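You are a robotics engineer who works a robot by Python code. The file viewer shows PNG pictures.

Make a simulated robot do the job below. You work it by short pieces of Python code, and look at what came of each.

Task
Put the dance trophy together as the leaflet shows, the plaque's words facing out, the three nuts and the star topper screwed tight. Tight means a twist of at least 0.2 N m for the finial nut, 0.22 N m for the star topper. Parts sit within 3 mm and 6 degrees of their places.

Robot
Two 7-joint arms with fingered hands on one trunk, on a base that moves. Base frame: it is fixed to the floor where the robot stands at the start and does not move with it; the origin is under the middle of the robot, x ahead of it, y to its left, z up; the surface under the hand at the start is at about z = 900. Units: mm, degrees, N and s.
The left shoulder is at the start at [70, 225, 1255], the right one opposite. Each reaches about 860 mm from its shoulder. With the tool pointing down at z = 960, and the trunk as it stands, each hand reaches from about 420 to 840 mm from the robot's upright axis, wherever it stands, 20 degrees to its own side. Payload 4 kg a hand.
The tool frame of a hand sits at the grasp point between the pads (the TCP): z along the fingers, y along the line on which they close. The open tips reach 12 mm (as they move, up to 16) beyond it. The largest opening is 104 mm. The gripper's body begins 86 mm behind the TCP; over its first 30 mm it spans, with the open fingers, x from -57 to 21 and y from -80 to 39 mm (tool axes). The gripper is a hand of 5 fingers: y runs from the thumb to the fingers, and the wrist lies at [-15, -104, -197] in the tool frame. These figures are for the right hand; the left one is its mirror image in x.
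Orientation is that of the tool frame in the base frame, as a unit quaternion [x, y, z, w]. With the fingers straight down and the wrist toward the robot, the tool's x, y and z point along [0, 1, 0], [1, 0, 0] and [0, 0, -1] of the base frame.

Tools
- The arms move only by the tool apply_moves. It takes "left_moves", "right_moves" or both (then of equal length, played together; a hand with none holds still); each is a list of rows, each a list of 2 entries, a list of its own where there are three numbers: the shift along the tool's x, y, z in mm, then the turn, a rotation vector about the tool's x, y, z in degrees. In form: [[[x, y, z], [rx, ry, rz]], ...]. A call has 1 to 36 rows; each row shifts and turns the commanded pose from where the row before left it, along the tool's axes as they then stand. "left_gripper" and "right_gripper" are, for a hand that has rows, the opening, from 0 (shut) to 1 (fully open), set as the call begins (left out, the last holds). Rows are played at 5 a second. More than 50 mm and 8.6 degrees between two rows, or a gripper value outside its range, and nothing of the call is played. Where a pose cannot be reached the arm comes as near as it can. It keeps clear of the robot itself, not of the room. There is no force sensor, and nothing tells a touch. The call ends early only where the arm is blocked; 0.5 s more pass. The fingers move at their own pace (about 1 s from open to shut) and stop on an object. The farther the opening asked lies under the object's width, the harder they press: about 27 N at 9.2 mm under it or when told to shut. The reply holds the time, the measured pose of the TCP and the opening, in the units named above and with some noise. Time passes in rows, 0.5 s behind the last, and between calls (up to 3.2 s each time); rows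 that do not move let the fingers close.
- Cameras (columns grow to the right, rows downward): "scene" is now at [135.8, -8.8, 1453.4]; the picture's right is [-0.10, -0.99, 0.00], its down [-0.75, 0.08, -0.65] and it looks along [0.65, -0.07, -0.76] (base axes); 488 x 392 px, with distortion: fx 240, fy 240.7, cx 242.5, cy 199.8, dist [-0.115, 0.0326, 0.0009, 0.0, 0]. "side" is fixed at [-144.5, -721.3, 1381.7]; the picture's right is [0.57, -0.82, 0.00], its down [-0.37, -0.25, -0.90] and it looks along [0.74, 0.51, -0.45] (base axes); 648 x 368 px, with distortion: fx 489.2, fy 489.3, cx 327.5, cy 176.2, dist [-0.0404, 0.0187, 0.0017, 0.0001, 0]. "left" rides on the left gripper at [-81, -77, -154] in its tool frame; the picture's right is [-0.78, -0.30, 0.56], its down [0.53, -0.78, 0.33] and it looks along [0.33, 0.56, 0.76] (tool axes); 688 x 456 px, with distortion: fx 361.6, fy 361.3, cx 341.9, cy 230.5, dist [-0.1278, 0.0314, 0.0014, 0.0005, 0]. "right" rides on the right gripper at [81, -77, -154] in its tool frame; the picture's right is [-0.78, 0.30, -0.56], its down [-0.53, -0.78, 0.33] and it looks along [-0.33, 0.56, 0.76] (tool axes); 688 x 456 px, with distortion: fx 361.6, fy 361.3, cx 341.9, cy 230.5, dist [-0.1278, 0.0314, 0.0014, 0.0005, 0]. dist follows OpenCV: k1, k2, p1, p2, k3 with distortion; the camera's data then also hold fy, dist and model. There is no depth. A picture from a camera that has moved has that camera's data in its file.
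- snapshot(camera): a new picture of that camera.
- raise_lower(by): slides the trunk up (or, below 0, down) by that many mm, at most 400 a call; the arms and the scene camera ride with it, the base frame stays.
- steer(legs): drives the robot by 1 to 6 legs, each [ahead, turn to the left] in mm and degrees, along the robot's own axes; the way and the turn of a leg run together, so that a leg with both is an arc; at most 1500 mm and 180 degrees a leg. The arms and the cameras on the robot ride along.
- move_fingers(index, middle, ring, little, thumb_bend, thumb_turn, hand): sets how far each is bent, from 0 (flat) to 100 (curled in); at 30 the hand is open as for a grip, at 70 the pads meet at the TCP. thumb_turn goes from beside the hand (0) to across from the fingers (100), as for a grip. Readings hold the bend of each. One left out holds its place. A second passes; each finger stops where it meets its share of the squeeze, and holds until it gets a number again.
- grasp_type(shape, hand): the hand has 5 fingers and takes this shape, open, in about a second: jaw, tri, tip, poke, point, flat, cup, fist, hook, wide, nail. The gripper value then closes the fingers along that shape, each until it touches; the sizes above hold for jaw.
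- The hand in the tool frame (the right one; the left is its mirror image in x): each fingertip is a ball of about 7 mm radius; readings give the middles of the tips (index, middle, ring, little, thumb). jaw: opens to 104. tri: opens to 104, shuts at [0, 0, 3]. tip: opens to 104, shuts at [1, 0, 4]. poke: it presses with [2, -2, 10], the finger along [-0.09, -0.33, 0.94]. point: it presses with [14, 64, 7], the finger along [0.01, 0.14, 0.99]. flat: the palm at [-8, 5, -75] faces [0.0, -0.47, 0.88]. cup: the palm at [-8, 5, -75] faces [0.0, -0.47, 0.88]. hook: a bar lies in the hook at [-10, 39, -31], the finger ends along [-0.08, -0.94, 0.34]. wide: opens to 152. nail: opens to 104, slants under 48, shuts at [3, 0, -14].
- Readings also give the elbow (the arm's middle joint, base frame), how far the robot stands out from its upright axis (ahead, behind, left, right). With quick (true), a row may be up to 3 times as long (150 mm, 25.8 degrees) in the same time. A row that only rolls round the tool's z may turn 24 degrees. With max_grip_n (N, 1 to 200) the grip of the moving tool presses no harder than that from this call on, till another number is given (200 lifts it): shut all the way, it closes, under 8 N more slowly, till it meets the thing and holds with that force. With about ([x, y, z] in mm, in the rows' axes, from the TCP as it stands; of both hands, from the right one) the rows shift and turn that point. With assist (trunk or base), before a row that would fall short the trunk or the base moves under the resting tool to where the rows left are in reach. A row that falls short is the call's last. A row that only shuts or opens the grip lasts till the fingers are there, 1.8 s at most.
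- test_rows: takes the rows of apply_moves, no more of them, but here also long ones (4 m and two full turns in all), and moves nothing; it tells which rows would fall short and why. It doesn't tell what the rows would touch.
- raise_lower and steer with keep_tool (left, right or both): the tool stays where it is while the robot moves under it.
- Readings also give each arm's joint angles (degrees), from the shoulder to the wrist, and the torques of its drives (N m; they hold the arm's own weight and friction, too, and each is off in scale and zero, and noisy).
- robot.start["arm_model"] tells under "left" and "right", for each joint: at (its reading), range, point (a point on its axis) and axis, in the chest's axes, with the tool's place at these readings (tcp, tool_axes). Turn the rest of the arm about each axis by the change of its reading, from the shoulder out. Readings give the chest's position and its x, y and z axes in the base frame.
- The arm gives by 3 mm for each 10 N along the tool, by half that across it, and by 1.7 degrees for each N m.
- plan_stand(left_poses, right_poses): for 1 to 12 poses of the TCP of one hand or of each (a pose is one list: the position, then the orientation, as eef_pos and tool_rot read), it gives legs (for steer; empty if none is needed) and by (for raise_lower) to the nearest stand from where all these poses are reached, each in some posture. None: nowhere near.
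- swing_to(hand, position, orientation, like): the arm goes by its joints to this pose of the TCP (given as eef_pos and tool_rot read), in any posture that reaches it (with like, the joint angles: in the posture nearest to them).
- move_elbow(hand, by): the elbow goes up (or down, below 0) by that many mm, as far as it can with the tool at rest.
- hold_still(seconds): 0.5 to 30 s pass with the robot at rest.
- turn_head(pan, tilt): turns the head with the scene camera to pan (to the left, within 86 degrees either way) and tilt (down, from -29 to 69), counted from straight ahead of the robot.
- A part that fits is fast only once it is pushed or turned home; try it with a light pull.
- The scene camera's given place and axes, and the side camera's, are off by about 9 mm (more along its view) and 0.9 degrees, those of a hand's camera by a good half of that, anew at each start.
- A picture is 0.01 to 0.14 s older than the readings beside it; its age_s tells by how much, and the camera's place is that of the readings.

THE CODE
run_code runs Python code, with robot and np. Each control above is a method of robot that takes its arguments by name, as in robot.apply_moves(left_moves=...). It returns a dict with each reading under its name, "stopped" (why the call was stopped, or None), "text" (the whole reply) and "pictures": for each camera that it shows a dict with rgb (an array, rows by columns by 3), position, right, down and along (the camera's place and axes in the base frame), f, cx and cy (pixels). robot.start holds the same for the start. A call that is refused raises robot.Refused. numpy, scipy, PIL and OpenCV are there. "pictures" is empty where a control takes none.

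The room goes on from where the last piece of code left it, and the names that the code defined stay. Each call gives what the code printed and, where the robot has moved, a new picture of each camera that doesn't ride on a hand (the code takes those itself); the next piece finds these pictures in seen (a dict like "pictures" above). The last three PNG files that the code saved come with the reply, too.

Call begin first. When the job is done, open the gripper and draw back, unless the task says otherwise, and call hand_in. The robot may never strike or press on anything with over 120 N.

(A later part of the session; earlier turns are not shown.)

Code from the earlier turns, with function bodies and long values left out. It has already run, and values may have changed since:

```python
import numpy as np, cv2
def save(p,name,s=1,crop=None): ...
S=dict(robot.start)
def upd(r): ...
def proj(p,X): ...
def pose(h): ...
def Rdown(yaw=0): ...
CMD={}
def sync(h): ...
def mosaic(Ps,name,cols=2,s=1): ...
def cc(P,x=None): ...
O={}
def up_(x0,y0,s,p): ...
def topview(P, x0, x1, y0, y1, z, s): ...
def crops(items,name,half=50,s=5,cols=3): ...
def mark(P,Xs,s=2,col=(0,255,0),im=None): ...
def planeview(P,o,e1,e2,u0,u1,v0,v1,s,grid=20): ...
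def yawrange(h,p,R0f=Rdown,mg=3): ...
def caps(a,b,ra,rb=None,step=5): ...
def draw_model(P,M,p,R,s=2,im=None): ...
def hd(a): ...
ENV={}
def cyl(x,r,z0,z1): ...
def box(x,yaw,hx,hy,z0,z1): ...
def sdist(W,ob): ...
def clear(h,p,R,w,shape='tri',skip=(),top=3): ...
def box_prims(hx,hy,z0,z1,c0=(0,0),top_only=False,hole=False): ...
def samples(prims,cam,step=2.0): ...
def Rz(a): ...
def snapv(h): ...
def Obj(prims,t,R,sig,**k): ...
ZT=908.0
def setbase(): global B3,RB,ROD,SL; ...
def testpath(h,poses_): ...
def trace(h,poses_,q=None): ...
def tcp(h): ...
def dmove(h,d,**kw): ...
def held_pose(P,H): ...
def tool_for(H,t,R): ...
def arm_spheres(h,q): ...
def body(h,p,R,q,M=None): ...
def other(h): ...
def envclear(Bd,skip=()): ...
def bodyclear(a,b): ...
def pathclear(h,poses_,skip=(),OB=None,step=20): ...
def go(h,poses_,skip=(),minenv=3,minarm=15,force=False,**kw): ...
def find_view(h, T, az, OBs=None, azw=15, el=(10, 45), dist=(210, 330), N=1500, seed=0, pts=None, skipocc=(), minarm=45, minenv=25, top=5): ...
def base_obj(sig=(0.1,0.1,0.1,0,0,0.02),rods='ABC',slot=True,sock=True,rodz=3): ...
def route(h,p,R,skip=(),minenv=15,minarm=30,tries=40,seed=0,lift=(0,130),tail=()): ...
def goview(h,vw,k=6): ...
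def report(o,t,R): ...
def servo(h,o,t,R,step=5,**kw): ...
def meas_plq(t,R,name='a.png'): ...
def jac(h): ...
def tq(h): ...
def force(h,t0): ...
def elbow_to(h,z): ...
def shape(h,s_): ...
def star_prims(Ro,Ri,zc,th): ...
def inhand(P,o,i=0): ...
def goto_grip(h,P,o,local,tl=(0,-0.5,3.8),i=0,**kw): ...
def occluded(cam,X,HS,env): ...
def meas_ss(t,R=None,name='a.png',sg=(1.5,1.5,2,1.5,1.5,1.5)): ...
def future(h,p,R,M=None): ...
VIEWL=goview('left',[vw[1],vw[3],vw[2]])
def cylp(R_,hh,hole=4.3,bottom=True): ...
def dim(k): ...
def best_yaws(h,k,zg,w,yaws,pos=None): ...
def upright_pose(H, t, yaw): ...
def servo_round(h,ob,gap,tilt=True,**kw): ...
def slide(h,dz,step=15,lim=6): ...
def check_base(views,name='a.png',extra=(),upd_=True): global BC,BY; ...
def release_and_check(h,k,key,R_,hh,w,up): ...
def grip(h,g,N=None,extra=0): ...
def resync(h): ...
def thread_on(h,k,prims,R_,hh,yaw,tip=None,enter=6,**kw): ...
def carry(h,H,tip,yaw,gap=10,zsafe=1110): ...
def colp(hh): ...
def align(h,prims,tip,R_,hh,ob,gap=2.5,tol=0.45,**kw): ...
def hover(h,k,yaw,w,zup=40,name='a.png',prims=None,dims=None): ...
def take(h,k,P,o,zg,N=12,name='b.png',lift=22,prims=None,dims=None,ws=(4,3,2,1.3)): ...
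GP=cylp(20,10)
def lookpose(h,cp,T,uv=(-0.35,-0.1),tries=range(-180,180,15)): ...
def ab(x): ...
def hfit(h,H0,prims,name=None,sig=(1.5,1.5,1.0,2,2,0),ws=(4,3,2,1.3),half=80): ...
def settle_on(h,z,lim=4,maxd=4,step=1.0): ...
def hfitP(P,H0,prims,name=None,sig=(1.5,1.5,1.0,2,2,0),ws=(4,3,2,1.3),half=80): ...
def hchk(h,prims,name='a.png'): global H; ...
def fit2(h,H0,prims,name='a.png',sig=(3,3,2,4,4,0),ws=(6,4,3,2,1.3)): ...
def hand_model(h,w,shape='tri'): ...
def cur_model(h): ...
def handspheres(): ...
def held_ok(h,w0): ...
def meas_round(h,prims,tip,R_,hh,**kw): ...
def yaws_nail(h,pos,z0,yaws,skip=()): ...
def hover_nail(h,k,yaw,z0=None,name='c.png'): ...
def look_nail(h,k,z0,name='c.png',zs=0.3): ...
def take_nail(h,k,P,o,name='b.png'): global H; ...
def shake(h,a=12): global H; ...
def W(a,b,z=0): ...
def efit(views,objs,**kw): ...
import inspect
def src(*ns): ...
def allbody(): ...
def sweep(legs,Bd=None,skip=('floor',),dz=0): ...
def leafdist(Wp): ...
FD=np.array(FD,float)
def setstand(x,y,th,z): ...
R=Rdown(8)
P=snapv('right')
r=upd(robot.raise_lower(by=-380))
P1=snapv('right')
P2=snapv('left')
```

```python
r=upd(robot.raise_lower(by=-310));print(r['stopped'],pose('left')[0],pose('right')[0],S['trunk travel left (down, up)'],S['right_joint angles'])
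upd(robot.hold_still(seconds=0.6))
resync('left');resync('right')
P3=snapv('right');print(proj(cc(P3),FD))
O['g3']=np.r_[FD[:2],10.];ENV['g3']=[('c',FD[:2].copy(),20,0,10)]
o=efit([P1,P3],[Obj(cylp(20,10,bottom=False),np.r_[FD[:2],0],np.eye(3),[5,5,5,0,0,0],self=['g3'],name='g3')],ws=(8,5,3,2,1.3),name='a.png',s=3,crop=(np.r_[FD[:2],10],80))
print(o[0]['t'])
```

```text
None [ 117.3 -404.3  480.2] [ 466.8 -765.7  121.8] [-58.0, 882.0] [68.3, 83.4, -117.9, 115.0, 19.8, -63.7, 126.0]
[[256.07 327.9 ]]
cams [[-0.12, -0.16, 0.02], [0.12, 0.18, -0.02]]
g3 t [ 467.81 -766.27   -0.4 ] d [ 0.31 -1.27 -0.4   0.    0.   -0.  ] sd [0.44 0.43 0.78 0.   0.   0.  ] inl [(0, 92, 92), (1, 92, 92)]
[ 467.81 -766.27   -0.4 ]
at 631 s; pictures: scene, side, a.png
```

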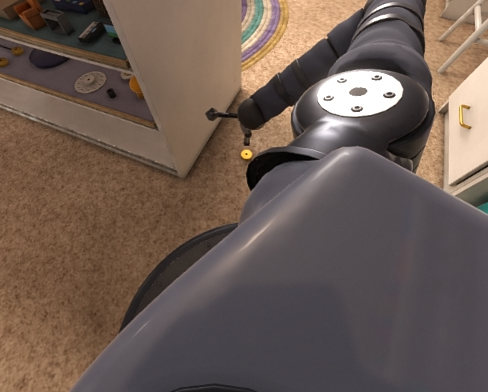

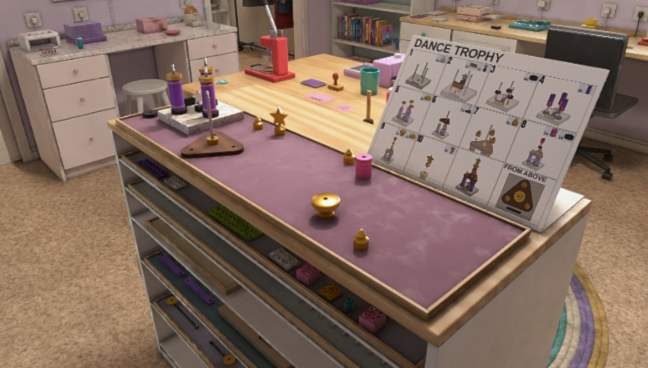

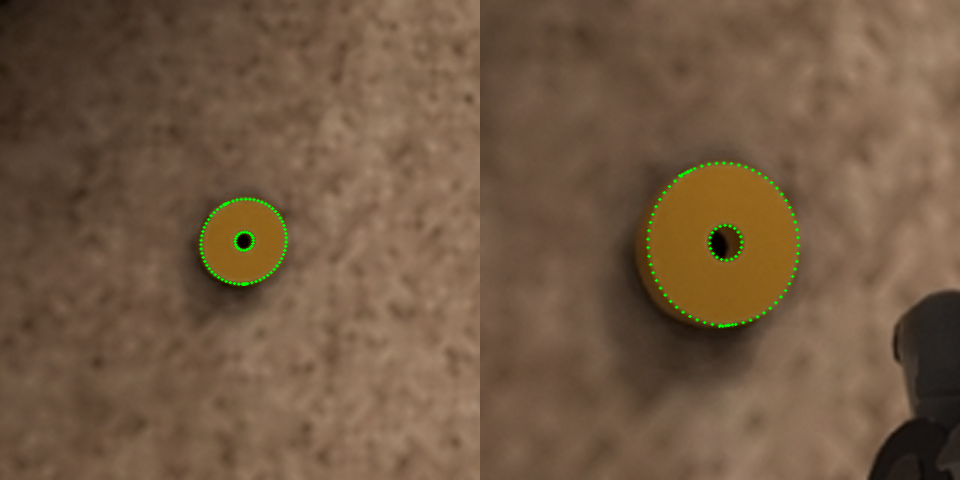

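```python
O['g3']=np.r_[o[0]['t'][:2],10.];ENV['g3']=[('c',O['g3'][:2].copy(),20,0,10)]
grip('right',0.6);grip('right',0.47);resync('right')
go('right',[(np.r_[O['g3'][:2],30],Rdown(8))],pad=1,step=20)
print(S['right_joint angles'],S['right_elbow'],S['trunk travel left (down, up)'])
P,o=look_nail('right','g3',0,'a.png',zs=1.0);print(P['TP'],P['TR'])
```

```text
right w 61.6 [-0.5, 38.0, -3.3] [-9.5, -2.5, -47.3] [0.0, -38.7, -4.4] None
right w 48.9 [0.3, 32.3, -13.0] [-9.2, -3.5, -46.7] [1.4, -31.6, -14.1] None
path (28.0, 'g3') 349 right at [ 468.4 -766.1   29.8] err [ 0.59  0.17 -0.2 ] [-0.08 -0.09 -0.3 ] w 48.9 t 634.2
[56.6, 70.6, -118.9, 99.8, 13.4, -57.7, 139.5] [429.2, -956.8, 486.1] [-58.0, 882.0]
cams [[-0.04, 0.01, -0.16]]
g3 t [ 469.35 -766.63    0.65] d [ 1.54 -0.37  0.65 -0.    0.    0.  ] sd [0.53 0.53 0.53 0.   0.   0.  ] inl [(0, 83, 86)]
[0.3, 32.3, -13.0] [1.4, -31.6, -14.1]
[ 468.49 -766.3    30.43] [[-0.13  0.99  0.  ]
 [ 0.99  0.13 -0.  ]
 [-0.    0.   -1.  ]]
at 634 s; pictures: scene, side, a.png
```

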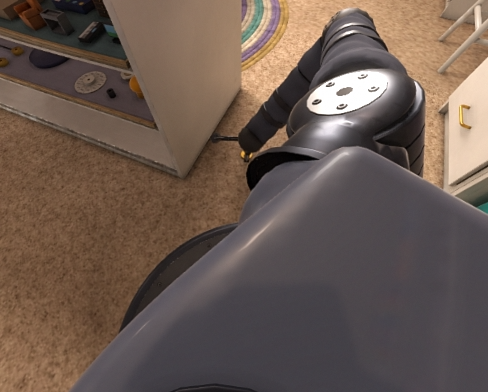

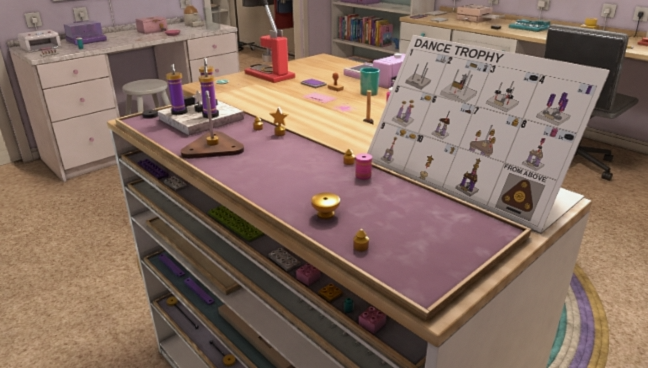

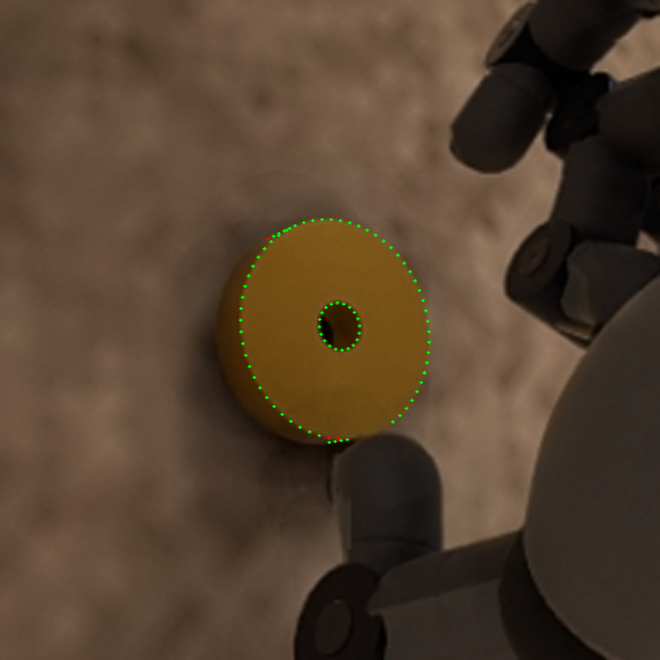

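```python
H=take_nail('right','g3',P,o,'b.png')
shake('right')
```

```text
shift [  0.69  -1.41 -32.91]
right at [ 469.1 -768.3   -4.1] err [ 0.6  -0.63 -1.19] [-0.08 -0.09 -0.3 ] w 48.9 t 635.7
z -3.96 [0. 0. 0.]
z -5.48 [-0.1  -0.12  0.48]
right w 35.3 [2.2, 24.1, -14.5] [-8.7, -2.7, -50.1] [1.2, -26.6, -14.6] None
  settled w 33.6 [2.2, 24.1, -14.5] [-9.2, -3.6, -56.5] [1.9, -25.5, -14.7]
right at [ 470.1 -767.6    8.3] err [ 1.6   0.07 -1.29] [ 0.01 -0.16 -0.3 ] w 33.6 t 640.1
t 640.1 H [ 1.3  -0.27 -4.39] tilt [0.29 0.65] bottom z -894.43
t 642.1 H [ 1.25 -0.23 -4.35] tilt [0.38 0.91] bottom z -894.56
   w 33.6
at 642 s; pictures: scene, side, b.png, c.png
```

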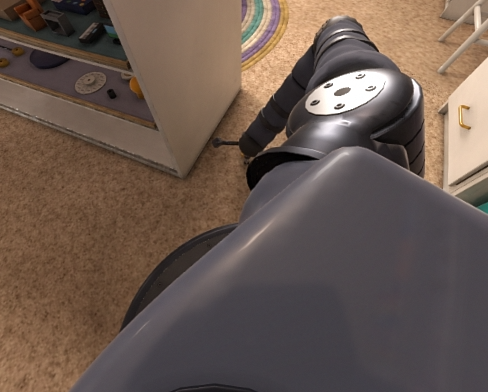

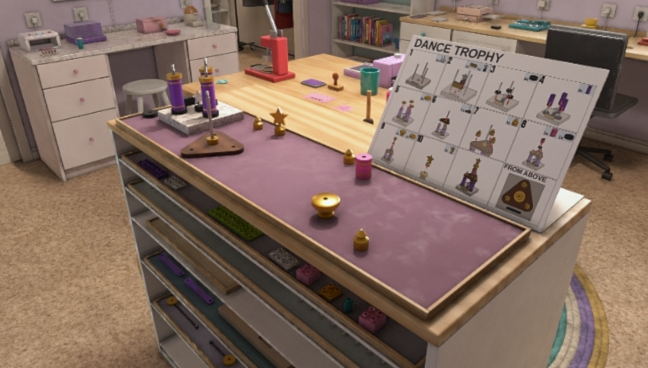

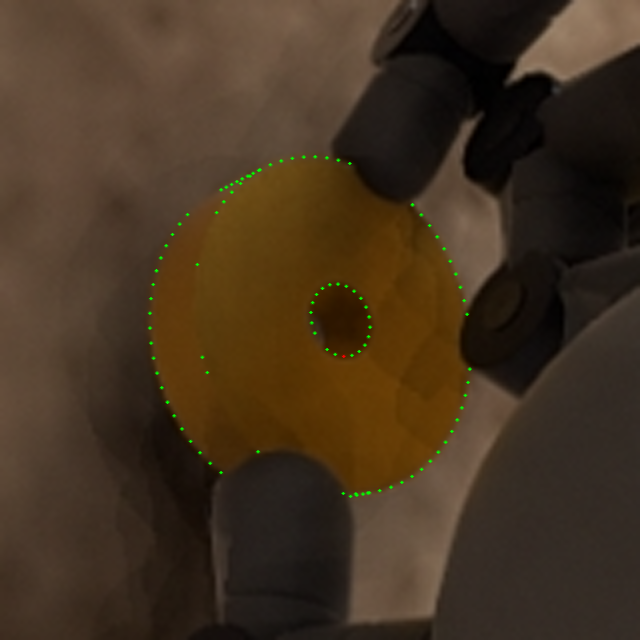

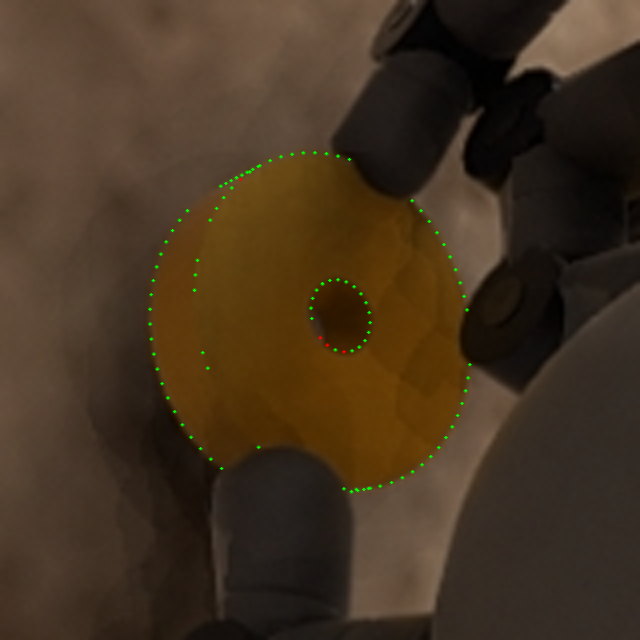

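```python
P=snapv('right');t_,R_=held_pose(P,H);print(t_)
dmove('right',[0,0,-(t_[2]-0.3)],step=4,pad=1)
grip('right',0.47);dmove('right',[0,0,25],step=8,pad=1)
O['g3']=np.r_[t_[:2],10.];ENV['g3']=[('c',O['g3'][:2].copy(),20,0,10)]
P,o=look_nail('right','g3',0,'a.png',zs=0.3)
h='right'
ft=np.array(S[h+'_fingertips']);mid=(ft[0]+ft[4])/2
goto_grip(h,P,o,[0,0,0],tl=(1.6,mid[1],-2.5),step=6,pad=1)
t0=tq(h)
for i in range(7):
    z=snapv(h)['TP'][2];F=force(h,t0);print('z',round(z,2),F,CMD[h][0][2],S[h+'_fingertips'][0],S[h+'_fingertips'][4])
    if z<-6.3 or F[2]<-2.5: break
    dmove(h,[0,0,-1.0],pad=1,verbose=False)
```

```text
[ 469.88 -765.95   13.44]
right at [ 469.6 -767.9   -5.2] err [ 1.1  -0.23 -1.65] [ 0.09 -0.08 -0.3 ] w 33.6 t 643.2
right w 49.0 [0.8, 31.7, -13.0] [-8.4, -4.3, -46.7] [0.6, -31.6, -14.0] None
right at [ 469.8 -768.4   21.2] err [ 1.3  -0.73 -0.25] [-0.08 -0.09 -0.3 ] w 49.0 t 646.1
cams [[0.01, -0.0, -0.09]]
g3 t [ 469.43 -765.89    0.03] d [-0.45  0.05  0.03 -0.    0.   -0.  ] sd [0.53 0.52 0.27 0.   0.   0.  ] inl [(0, 82, 83)]
[0.8, 31.7, -13.0] [0.6, -31.6, -14.0]
shift [  0.08   0.76 -23.44]
right at [ 469.7 -766.8   -2.6] err [ 1.12  0.11 -0.6 ] [ 0.09 -0.08 -0.3 ] w 49.0 t 647.3
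z -2.25 [0. 0. 0.] -1.997031408505336 [0.8, 31.7, -13.0] [0.6, -31.6, -14.0]
z -3.43 [-0.22 -0.46  0.84] -2.997031408505336 [0.8, 31.7, -13.0] [0.6, -31.6, -14.0]
z -4.5 [-0.66 -0.66  1.72] -3.997031408505336 [0.8, 31.7, -13.0] [0.6, -31.6, -14.0]
z -4.86 [-0.07 -0.66 -0.64] -4.997031408505336 [0.8, 31.7, -13.0] [0.6, -31.6, -14.0]
z -4.96 [ 0.62 -0.4  -2.18] -5.997031408505336 [0.8, 31.7, -13.0] [-0.2, -32.1, -13.4]
z -5.06 [ 0.25 -0.16 -4.68] -6.997031408505336 [1.2, 30.9, -12.8] [-0.2, -32.1, -13.4]
at 650 s; pictures: scene, side, a.png
```

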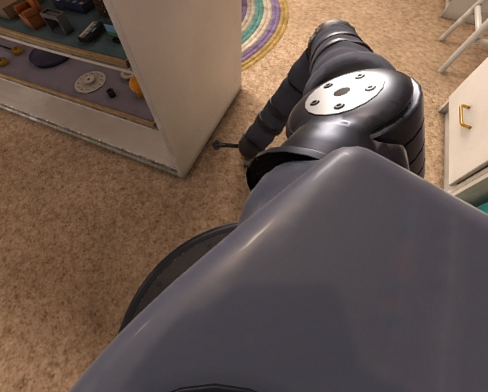

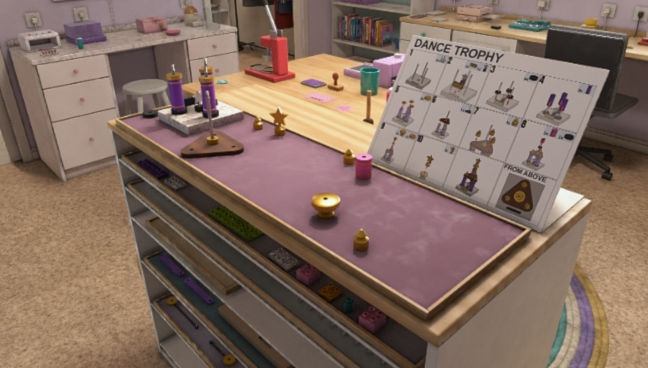

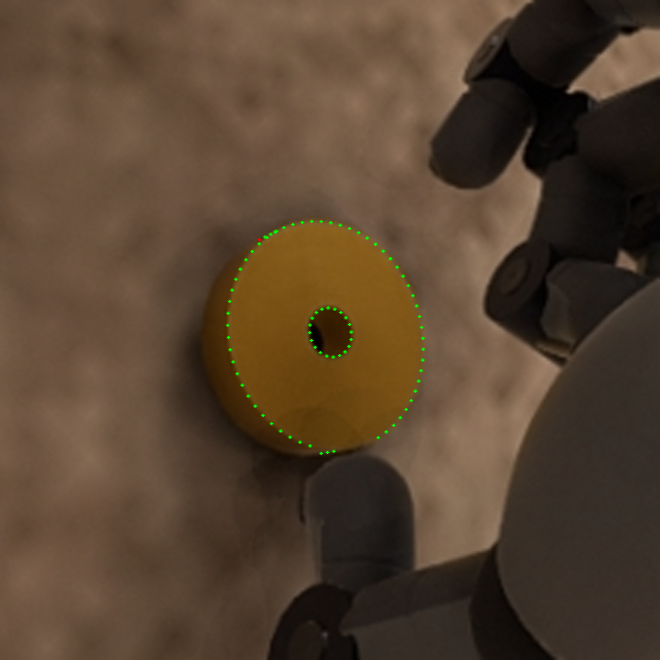

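```python
grip(h,0,5);upd(robot.hold_still(seconds=1.0));dmove(h,[0,0,16],step=4,pad=1);ENV.pop('g3',None)
ft=np.array(S[h+'_fingertips']);mid=(ft[0]+ft[4])/2
P=snapv(h);H=hfitP(P,(np.array([mid[0],mid[1]+0.5,-5.5]),np.diag([1.,-1,-1])),GP,'b.png',sig=(2,2,1,3,3,0),ws=(5,4,3,2,1.3))
shake('right',15)
```

```text
right w 39.0 [1.8, 24.9, -13.6] [-8.4, -4.3, -46.7] [0.9, -25.9, -14.5] None
  settled w 34.1 [2.2, 23.7, -14.3] [-9.0, -3.0, -52.8] [1.7, -25.1, -14.5]
right at [ 470.5 -768.5    7. ] err [ 1.92 -1.59 -2.  ] [ 0.01 -0.16 -0.3 ] w 33.3 t 653.3
t 653.3 H [ 1.06 -0.2  -6.48] tilt [0.09 1.72] bottom z -893.06
t 655.4 H [ 0.83 -0.56 -6.35] tilt [0.91 0.67] bottom z -893.31
   w 32.9
at 655 s; pictures: scene, side, b.png, c.png
```

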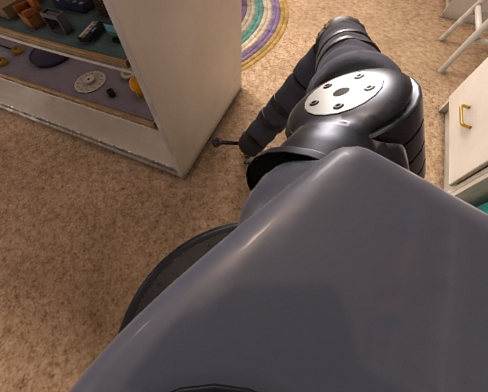

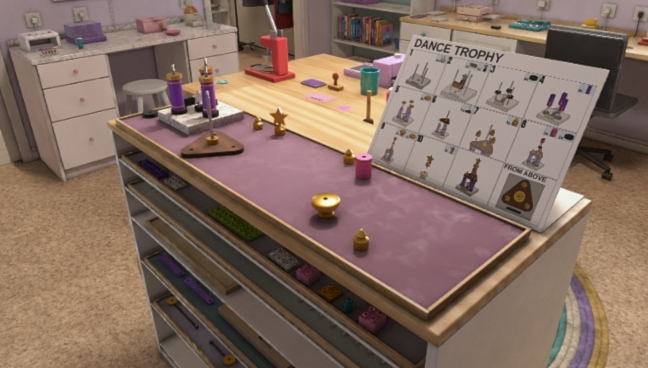

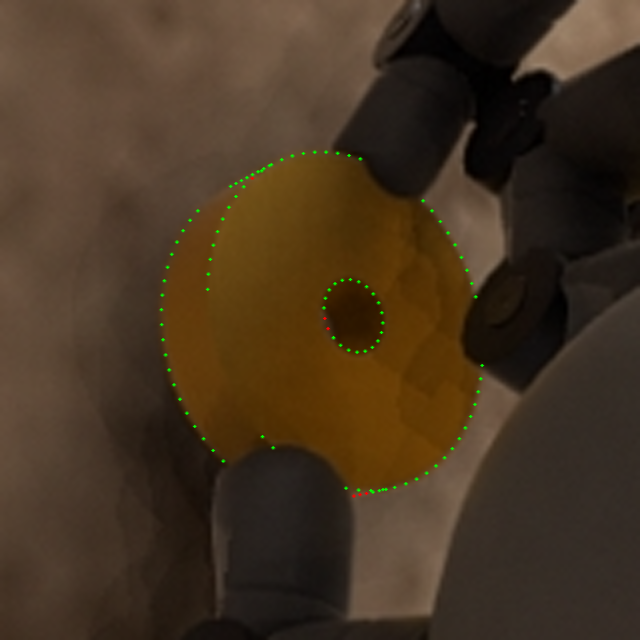

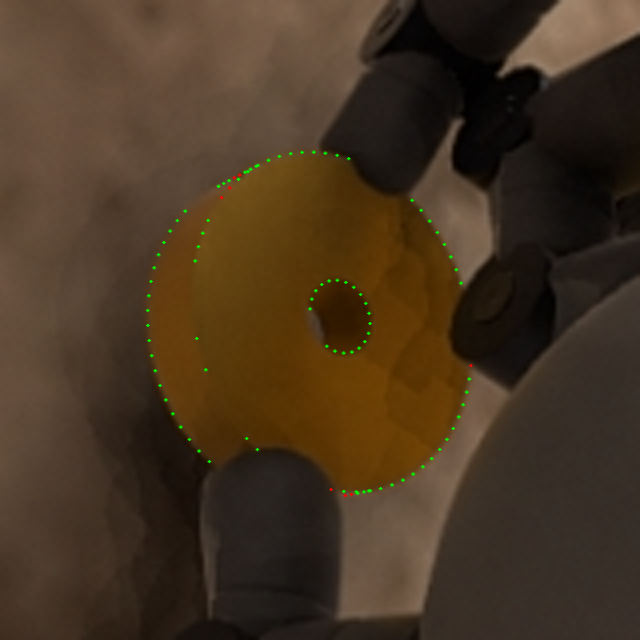

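```python
resync('right');dmove('right',[0,0,115],step=10,pad=1);H=hchk('right',GP,'a.png')
for by in (345,345):
    r=upd(robot.raise_lower(by=by));print(r['stopped'],pose('left')[0],pose('right')[0],S['trunk travel left (down, up)'])
    upd(robot.hold_still(seconds=0.5));resync('left');resync('right');H=hchk('right',GP,'b.png')
    assert S['right_gripper_width']>30
```

```text
right at [ 470.  -768.6  124. ] err [-0.17 -1.41  0.66] [-0.05 -0.05  0.01] w 32.9 t 658.2
t 658.2 H [ 0.65 -0.43 -6.03] tilt [1.07 0.58] bottom z -778.2
   w 32.9
None [ 118.2 -403.4  824.5] [ 469.5 -768.3  467.4] [-403.0, 537.0]
t 663.3 H [ 1.01 -0.38 -5.99] tilt [1.06 0.33] bottom z -433.88
   w 33.1
None [ 118.  -405.2 1169.1] [ 468.6 -766.8  811.3] [-748.0, 192.0]
t 668.4 H [ 0.8  -0.4  -6.07] tilt [1.04 0.69] bottom z -89.08
   w 33.3
at 668 s; pictures: scene, side, a.png, b.png
```

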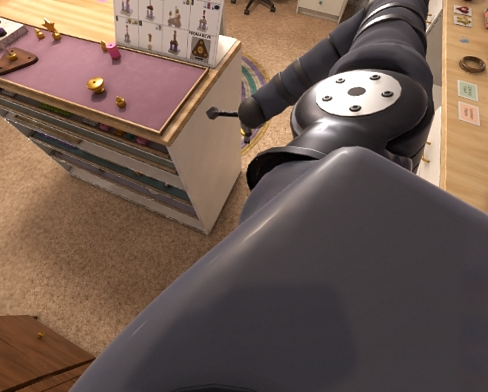

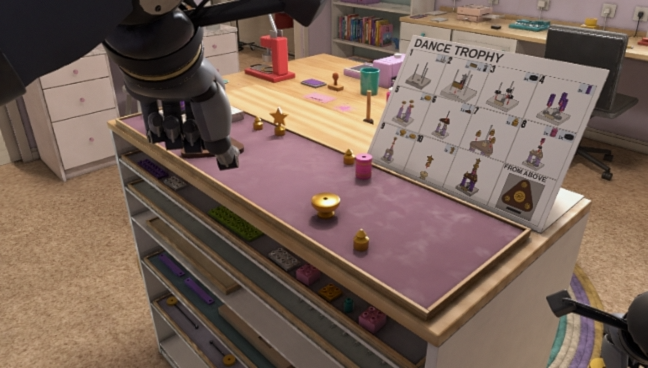

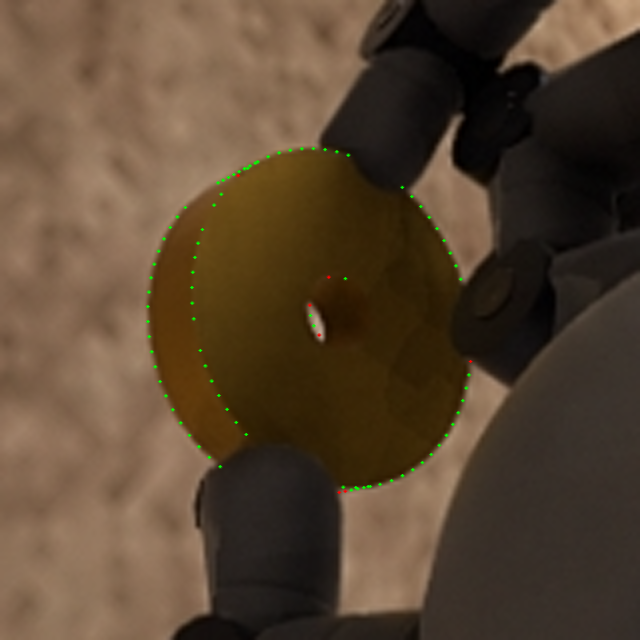

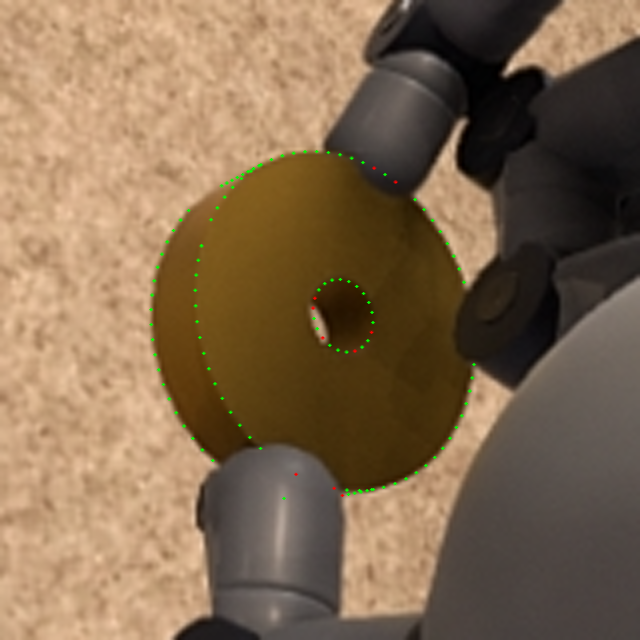

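```python
R0=CMD['right'][1]
for yaw in (30,45,60):
  for tgt in ((565,-415),(540,-440)):
    R=Rdown(yaw)
    ps=[(np.r_[540,-760,850],R0),(np.r_[540,-740,990],R),(np.r_[tgt,990],R),(np.r_[tgt,ZT-4],R)]
    pc=pathclear('right',ps,skip=('table',));pc2=pathclear('right',ps[:3]);print(yaw,tgt,pc['ik'],pc['env'],pc2['env'],pc['arm'],pc['mg'],np.round(pc['q']),testpath('right',ps)[:60])
```

```text
30 (565, -415) True (80.4, 'leaf') (88.0, 'table') 291 28 [ 77.  39. -94.  48.  57. -51.  62.] every row is in reach
30 (540, -440) True (83.9, 'n2') (88.0, 'table') 268 28 [ 77.  46. -96.  63.  52. -55.  71.] every row is in reach
45 (565, -415) True (77.6, 'leaf') (88.0, 'table') 288 30 [ 75.  42. -92.  49.  65. -43.  42.] every row is in reach
45 (540, -440) True (94.8, 'n2') (88.0, 'table') 265 30 [ 75.  49. -93.  64.  58. -46.  53.] every row is in reach
60 (565, -415) True (76.6, 'leaf') (88.0, 'table') 294 31 [ 73.  43. -87.  45.  79. -39.  14.] every row is in reach
60 (540, -440) True (95.5, 'leaf') (88.0, 'table') 273 31 [ 73.  50. -90.  61.  70. -40.  27.] every row is in reach
at 668 s; pictures: scene, side
```

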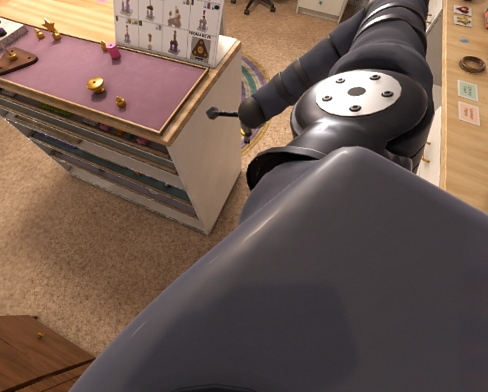

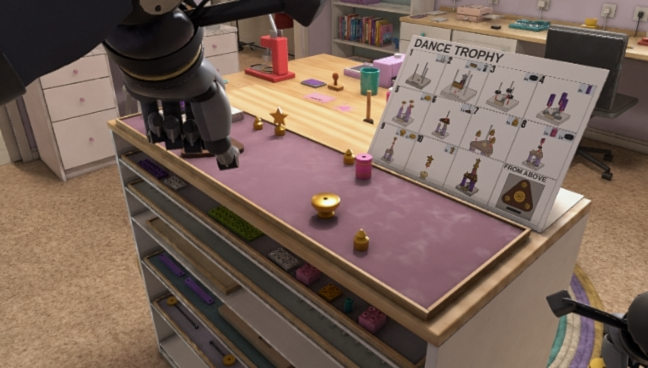

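```python
R=Rdown(45);tgt=(555,-420)
go('right',[(np.r_[540,-760,850],R0),(np.r_[540,-740,990],R),(np.r_[tgt,990],R),(np.r_[tgt,ZT+20],R)],step=20,astep=5,pad=1)
resync('right');H=hchk('right',GP,'a.png');P=snapv('right');t_,R_=held_pose(P,H);print(t_)
t0=tq('right');dmove('right',[0,0,-(t_[2]-ZT-1.0)],step=5,pad=1)
for i in range(3):
    P=snapv('right');t_,R_=held_pose(P,H);F=force('right',t0);print(t_,F)
    if t_[2]<ZT+0.8 or F[2]<-2.5: break
    dmove('right',[0,0,-1],pad=1,verbose=False)
grip('right',0.5);dmove('right',[0,0,30],step=8,pad=1)
O['g3']=np.r_[t_[:2],ZT+10.];ENV['g3']=[('c',O['g3'][:2].copy(),20,ZT,ZT+10)]
P,o=look_nail('right','g3',ZT,'b.png',zs=0.3);O['g3']=np.r_[o['t'][:2],ZT+10.];ENV['g3']=[('c',O['g3'][:2].copy(),20,ZT,ZT+10)]
```

```text
path (26.0, 'table') 279 right at [ 552.9 -421.1  928.2] err [-2.1 -1.1  0.2] [0.04 0.11 0.08] w 32.9 t 676.9
t 676.9 H [ 0.88 -0.47 -6.31] tilt [1.11 0.71] bottom z 26.77
   w 32.9
[ 553.24 -420.46  934.77]
right at [ 553.  -421.9  902.7] err [-1.17 -1.16  0.01] [-0.17 -0.14  0.11] w 32.9 t 678.7
[ 552.43 -421.95  909.53] [ 0.49  1.46 -1.99]
[ 552.62 -421.64  909.29] [ 0.78  1.54 -2.34]
[ 552.73 -420.27  907.67] [ 0.48  1.21 -2.89]
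right w 53.1 [-0.2, 35.6, -10.1] [-8.5, -2.9, -48.3] [-0.7, -35.1, -11.4] None
right at [ 554.4 -421.   930.5] err [ 0.23 -0.26 -0.19] [-0.02 -0.08  0.11] w 51.6 t 682.5
cams [[0.03, 0.0, -0.2]]
g3 t [ 551.63 -420.32  908.07] d [-1.1  -0.04  0.07 -0.   -0.    0.  ] sd [0.53 0.51 0.27 0.   0.   0.  ] inl [(0, 88, 90)]
[0.2, 33.1, -11.6] [1.1, -33.2, -12.3]
at 683 s; pictures: scene, side, a.png, b.png
```

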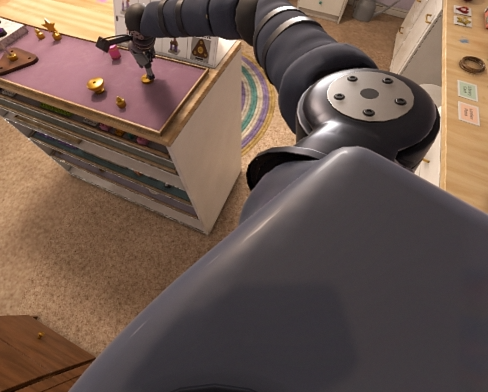

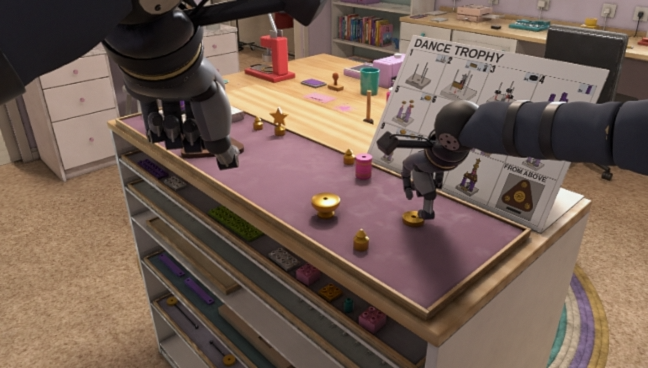

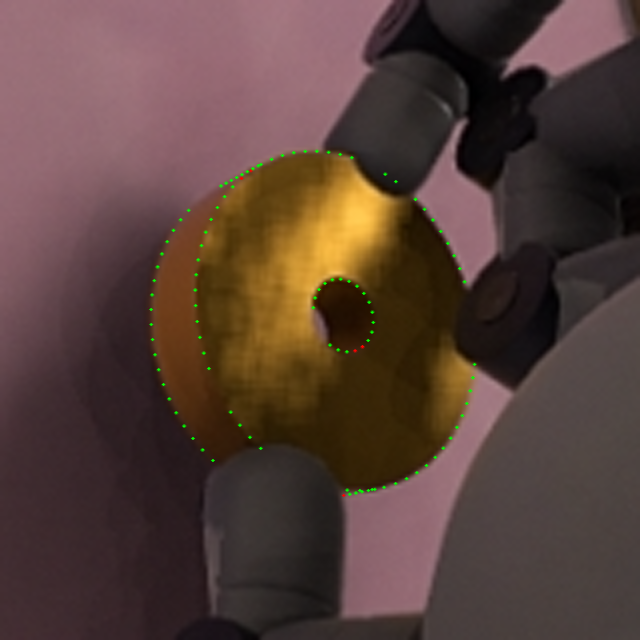

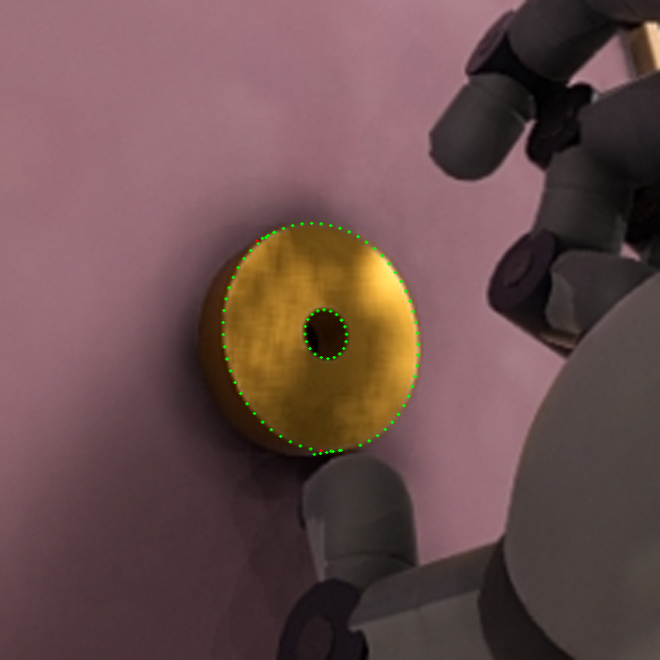

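```python
resync('right')
go('right',[(CMD['right'][0]+[0,0,100],CMD['right'][1]),(np.r_[500,-560,1150],Rdown(38)),(np.r_[447,-727,1160],Rdown(31.4))],pad=1)
print(S['right_joint angles'],S['right_elbow'],S['stands out'])
sync('left');sync('right')
x,y,th=S['robot x, y, heading'];d_=np.array([138,198])-[x,y];hh_=np.degrees(np.arctan2(d_[1],d_[0]));print(hh_,np.linalg.norm(d_))
sweep([(0,hh_-th),(np.linalg.norm(d_),0),(0,-hh_)])
```

```text
path (41.0, 'g3') 248 right at [ 447.5 -728.3 1157.3] err [ 0.5 -1.3 -2.7] [-0.06 -0.1   0.03] w 51.6 t 688.3
[97.9, 99.0, -75.0, 130.2, 70.1, -92.1, 62.0] [398.7, -1089.0, 1255.5] [601.0, 270.0, 382.0, 622.0]
76.46934867711435 1129.653654887196
leg 0 10.069348677114348 -> -126 -900 76.5 ab 56.0 -907.0 (77.03856884608035, 'cabinet') (117.5936183129752, 'shelf')
leg 1129.653654887196 0 -> 138 198 76.5 ab 96.0 222.0 (77.03856884608035, 'cabinet') (44.24524177693104, 'table')
leg 0 -76.46934867711435 -> 138 198 -0.0 ab 96.0 222.0 (77.03856884608035, 'cabinet') (44.24524177693104, 'table')
at 688 s; pictures: scene, side
```

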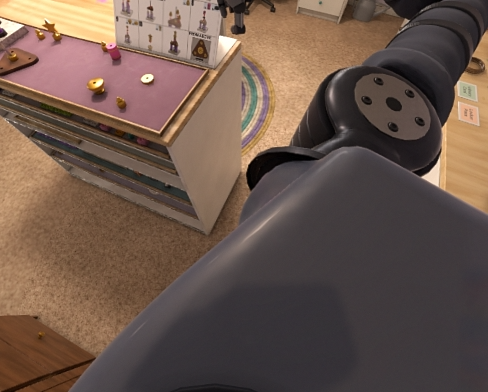

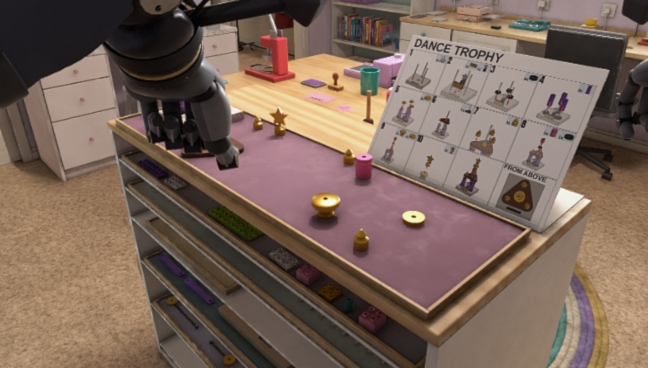

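```python
def aim(tx,ty):
    x,y,th=S['robot x, y, heading'];d_=np.array([tx,ty])-[x,y];return float(np.degrees(np.arctan2(d_[1],d_[0]))-th),float(np.linalg.norm(d_))
tn,ds=aim(135,198)
r=upd(robot.steer(legs=[[0,tn],[600,0]]));print(r['stopped'],S['robot x, y, heading'])
sync('left');sync('right');tn,ds=aim(136,198);print(tn,ds)
assert abs(tn)<4
r=upd(robot.steer(legs=([[0,tn]] if abs(tn)>0.5 else [])+[[ds,0]]));print(r['stopped'],S['robot x, y, heading'])
sync('left');sync('right');sweep([(0,-S['robot x, y, heading'][2])])
```

```text
None [9.7, -315.3, 77.2]
-1.0233076214580592 528.6100453075026
None [138.4, 196.3, 75.6]
leg 0 -75.6 -> 138 196 0.0 ab 96.0 220.0 (97.58680260180552, 'rodB') (43.51434640657294, 'table')
at 696 s; pictures: scene, side
```

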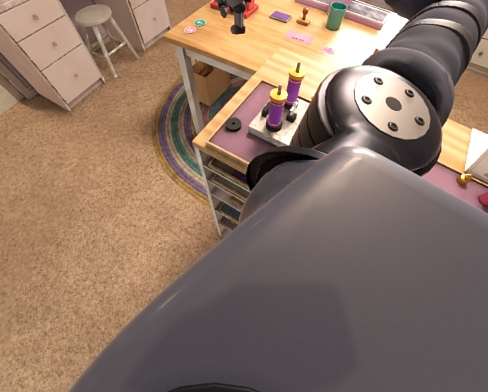

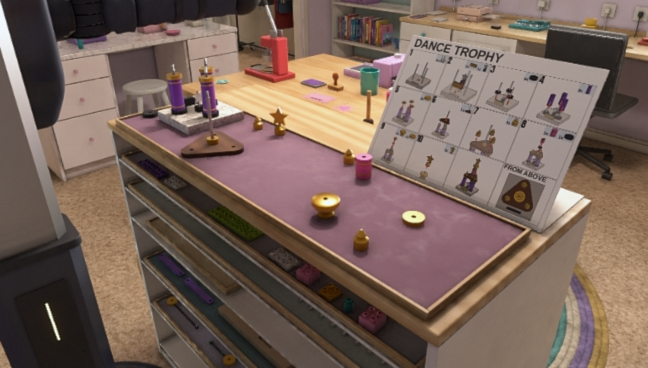

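```python
r=upd(robot.steer(legs=[[0,-75.6]]));print(r['stopped'],S['robot x, y, heading'])
upd(robot.turn_head(pan=5,tilt=45));resync('left');resync('right')
print(pose('left')[0],pose('right')[0],S['left_joint angles'],S['right_joint angles'])
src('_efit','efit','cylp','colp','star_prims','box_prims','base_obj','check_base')
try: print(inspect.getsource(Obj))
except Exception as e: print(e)
```

```text
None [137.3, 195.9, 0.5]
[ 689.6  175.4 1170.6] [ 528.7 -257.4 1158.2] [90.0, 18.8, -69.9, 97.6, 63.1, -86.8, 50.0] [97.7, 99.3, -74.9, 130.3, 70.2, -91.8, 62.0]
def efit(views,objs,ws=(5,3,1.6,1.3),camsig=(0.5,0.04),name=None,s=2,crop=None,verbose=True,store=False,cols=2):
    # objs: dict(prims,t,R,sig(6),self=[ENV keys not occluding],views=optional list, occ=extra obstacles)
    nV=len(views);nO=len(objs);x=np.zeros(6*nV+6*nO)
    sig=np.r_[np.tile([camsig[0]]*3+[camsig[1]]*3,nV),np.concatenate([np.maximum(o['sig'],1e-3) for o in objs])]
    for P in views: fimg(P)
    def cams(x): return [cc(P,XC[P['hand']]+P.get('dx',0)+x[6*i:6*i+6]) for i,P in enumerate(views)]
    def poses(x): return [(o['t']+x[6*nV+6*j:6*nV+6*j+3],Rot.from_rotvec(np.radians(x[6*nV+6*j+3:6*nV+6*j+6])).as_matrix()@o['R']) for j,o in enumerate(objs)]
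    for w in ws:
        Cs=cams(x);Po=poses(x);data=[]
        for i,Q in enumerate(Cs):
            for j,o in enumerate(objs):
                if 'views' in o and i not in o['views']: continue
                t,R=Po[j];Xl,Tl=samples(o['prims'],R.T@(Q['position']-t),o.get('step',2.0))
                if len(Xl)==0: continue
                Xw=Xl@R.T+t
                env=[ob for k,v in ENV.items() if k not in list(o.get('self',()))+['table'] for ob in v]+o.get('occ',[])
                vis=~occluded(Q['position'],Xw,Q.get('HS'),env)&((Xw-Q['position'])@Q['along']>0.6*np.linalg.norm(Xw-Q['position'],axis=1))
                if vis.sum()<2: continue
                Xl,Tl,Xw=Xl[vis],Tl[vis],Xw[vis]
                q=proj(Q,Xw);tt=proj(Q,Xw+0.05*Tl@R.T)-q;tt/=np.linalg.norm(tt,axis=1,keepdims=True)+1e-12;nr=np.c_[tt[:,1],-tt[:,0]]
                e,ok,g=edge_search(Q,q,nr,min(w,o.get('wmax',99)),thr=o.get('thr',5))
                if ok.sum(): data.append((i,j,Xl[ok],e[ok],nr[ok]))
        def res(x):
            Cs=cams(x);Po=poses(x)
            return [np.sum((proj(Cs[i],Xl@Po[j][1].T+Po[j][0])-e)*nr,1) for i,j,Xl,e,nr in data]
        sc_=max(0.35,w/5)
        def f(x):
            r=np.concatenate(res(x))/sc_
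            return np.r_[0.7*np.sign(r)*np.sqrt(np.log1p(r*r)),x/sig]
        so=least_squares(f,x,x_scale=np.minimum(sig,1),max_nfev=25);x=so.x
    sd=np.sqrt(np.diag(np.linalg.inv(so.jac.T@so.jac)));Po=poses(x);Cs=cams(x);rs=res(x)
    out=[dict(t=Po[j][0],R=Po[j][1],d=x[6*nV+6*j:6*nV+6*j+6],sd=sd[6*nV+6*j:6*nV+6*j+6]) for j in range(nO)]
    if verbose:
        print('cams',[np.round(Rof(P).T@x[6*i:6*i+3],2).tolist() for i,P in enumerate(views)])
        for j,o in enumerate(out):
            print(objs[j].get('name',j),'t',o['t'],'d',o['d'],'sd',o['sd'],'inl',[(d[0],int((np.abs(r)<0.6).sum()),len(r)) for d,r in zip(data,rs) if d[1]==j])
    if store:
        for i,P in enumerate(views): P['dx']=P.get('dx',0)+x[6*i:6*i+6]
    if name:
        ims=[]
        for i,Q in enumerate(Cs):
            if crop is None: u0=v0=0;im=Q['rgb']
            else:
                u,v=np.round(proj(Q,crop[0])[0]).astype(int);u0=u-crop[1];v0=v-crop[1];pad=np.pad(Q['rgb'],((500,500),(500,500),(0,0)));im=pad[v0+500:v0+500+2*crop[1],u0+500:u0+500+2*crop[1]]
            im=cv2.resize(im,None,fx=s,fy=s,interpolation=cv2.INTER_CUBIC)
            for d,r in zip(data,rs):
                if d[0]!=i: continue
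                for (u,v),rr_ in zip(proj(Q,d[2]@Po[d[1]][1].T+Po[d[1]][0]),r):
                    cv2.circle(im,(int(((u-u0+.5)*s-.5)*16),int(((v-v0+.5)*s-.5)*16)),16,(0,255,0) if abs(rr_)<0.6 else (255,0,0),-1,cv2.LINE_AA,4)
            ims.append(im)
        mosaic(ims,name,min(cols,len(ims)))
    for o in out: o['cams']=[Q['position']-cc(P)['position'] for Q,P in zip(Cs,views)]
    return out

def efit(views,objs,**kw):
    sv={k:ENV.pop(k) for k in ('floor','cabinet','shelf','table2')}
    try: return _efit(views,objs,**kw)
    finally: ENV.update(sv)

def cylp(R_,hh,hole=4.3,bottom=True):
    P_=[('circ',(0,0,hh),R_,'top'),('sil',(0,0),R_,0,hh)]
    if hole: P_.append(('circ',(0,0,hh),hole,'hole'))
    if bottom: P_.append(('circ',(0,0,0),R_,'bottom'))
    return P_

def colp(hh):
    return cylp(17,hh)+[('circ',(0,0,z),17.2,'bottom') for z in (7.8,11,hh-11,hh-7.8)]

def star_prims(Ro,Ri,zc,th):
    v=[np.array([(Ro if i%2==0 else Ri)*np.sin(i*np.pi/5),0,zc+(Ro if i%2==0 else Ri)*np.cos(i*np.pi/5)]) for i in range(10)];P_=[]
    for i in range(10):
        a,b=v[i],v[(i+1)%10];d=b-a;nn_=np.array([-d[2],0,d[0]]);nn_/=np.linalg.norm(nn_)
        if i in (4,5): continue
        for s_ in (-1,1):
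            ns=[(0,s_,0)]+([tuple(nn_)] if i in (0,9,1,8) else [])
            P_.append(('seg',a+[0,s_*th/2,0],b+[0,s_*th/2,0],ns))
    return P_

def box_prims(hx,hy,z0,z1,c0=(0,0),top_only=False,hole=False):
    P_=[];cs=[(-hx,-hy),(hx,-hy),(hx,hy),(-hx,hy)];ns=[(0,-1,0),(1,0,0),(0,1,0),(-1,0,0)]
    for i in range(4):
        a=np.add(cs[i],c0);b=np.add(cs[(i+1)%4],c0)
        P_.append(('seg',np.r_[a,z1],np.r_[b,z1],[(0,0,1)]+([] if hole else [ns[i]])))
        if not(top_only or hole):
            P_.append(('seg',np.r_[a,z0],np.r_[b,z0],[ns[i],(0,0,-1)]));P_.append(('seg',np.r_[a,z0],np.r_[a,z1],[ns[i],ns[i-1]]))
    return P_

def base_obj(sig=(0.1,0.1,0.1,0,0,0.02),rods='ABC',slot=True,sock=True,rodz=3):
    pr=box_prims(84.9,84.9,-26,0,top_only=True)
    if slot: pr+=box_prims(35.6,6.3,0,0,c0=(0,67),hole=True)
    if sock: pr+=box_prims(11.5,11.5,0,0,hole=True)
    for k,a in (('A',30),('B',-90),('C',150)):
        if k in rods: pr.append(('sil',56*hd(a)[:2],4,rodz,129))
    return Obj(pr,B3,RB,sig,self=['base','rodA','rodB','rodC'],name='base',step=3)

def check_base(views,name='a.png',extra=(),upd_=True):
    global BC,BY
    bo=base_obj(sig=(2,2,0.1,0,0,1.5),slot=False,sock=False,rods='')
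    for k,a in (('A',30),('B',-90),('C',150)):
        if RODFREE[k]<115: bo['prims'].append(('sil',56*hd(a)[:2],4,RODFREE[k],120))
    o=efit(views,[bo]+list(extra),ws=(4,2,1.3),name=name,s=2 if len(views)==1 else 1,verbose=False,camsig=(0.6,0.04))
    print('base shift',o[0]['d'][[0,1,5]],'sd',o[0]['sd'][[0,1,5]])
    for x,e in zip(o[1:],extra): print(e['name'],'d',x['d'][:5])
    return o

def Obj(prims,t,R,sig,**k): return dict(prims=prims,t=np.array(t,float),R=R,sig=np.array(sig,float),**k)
at 702 s; pictures: scene, side
```

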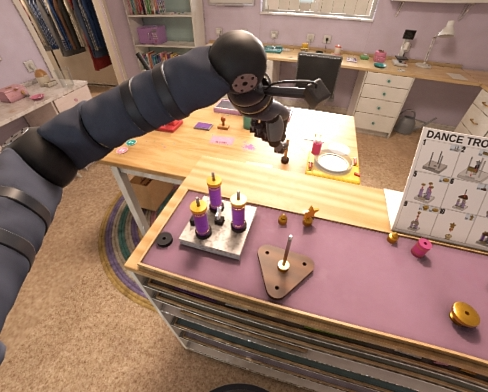

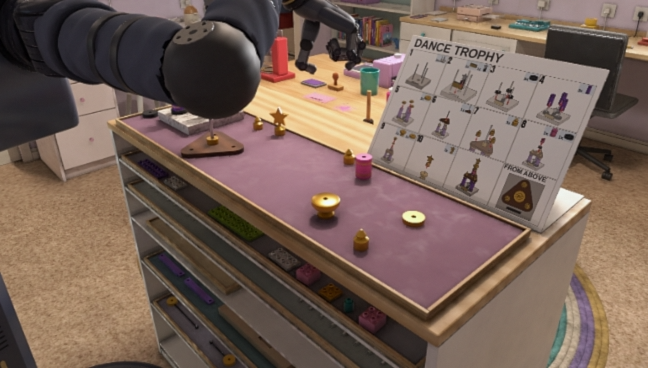

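```python
go('left',route('left',*VIEWL),pad=1);resync('left')
shape('right','tri');grip('right',0.35,20);resync('right')
DK=np.r_[O['rD'][:2],ZT]
views=[]
for cp in ((560,-20,1120),(450,60,1100)):
    vw=lookpose('right',cp,DK+[0,0,25]);print([v[3] for v in vw[:3]])
    goview('right',vw);resync('right');views.append(snapv('right'))
mosaic(views,'a.png',1,s=1.5)
PL=snapv('left');save(PL,'b.png',1.5)
```

```text
path (74.3, 'rodA') 281 left at [ 801.8  426.6 1118.7] err [1.17 1.92 0.8 ] [-0.15 -0.25 -0.38] w 0.0 t 705.7
right w 35.1 [8.8, 23.2, 3.2] [-8.5, 23.9, 4.8] [0.5, -24.4, 2.8] None
[{'ang': 93, 'mg': 45, 'env': 31}, {'ang': 104, 'mg': 46, 'env': 35}, {'ang': 117, 'mg': 47, 'env': 50}]
{'ang': 93, 'mg': 45, 'env': 31}
path (31.0, 'deck') 330 right at [632.5  39.3 951.7] err [ 0.03  1.38 -2.17] [-0.13  0.17  0.1 ] w 36.8 t 712.4
[{'ang': 35, 'mg': 10, 'env': 34}, {'ang': 36, 'mg': 8, 'env': 39}, {'ang': 141, 'mg': 7, 'env': 42}]
{'ang': 35, 'mg': 10, 'env': 34}
path (32.0, 'deck') 330 right at [596.4  43.7 981.3] err [-0.75 -1.05  0.97] [ 0.31 -0.22  0.29] w 36.8 t 714.2
at 714 s; pictures: scene, side, a.png, b.png
```

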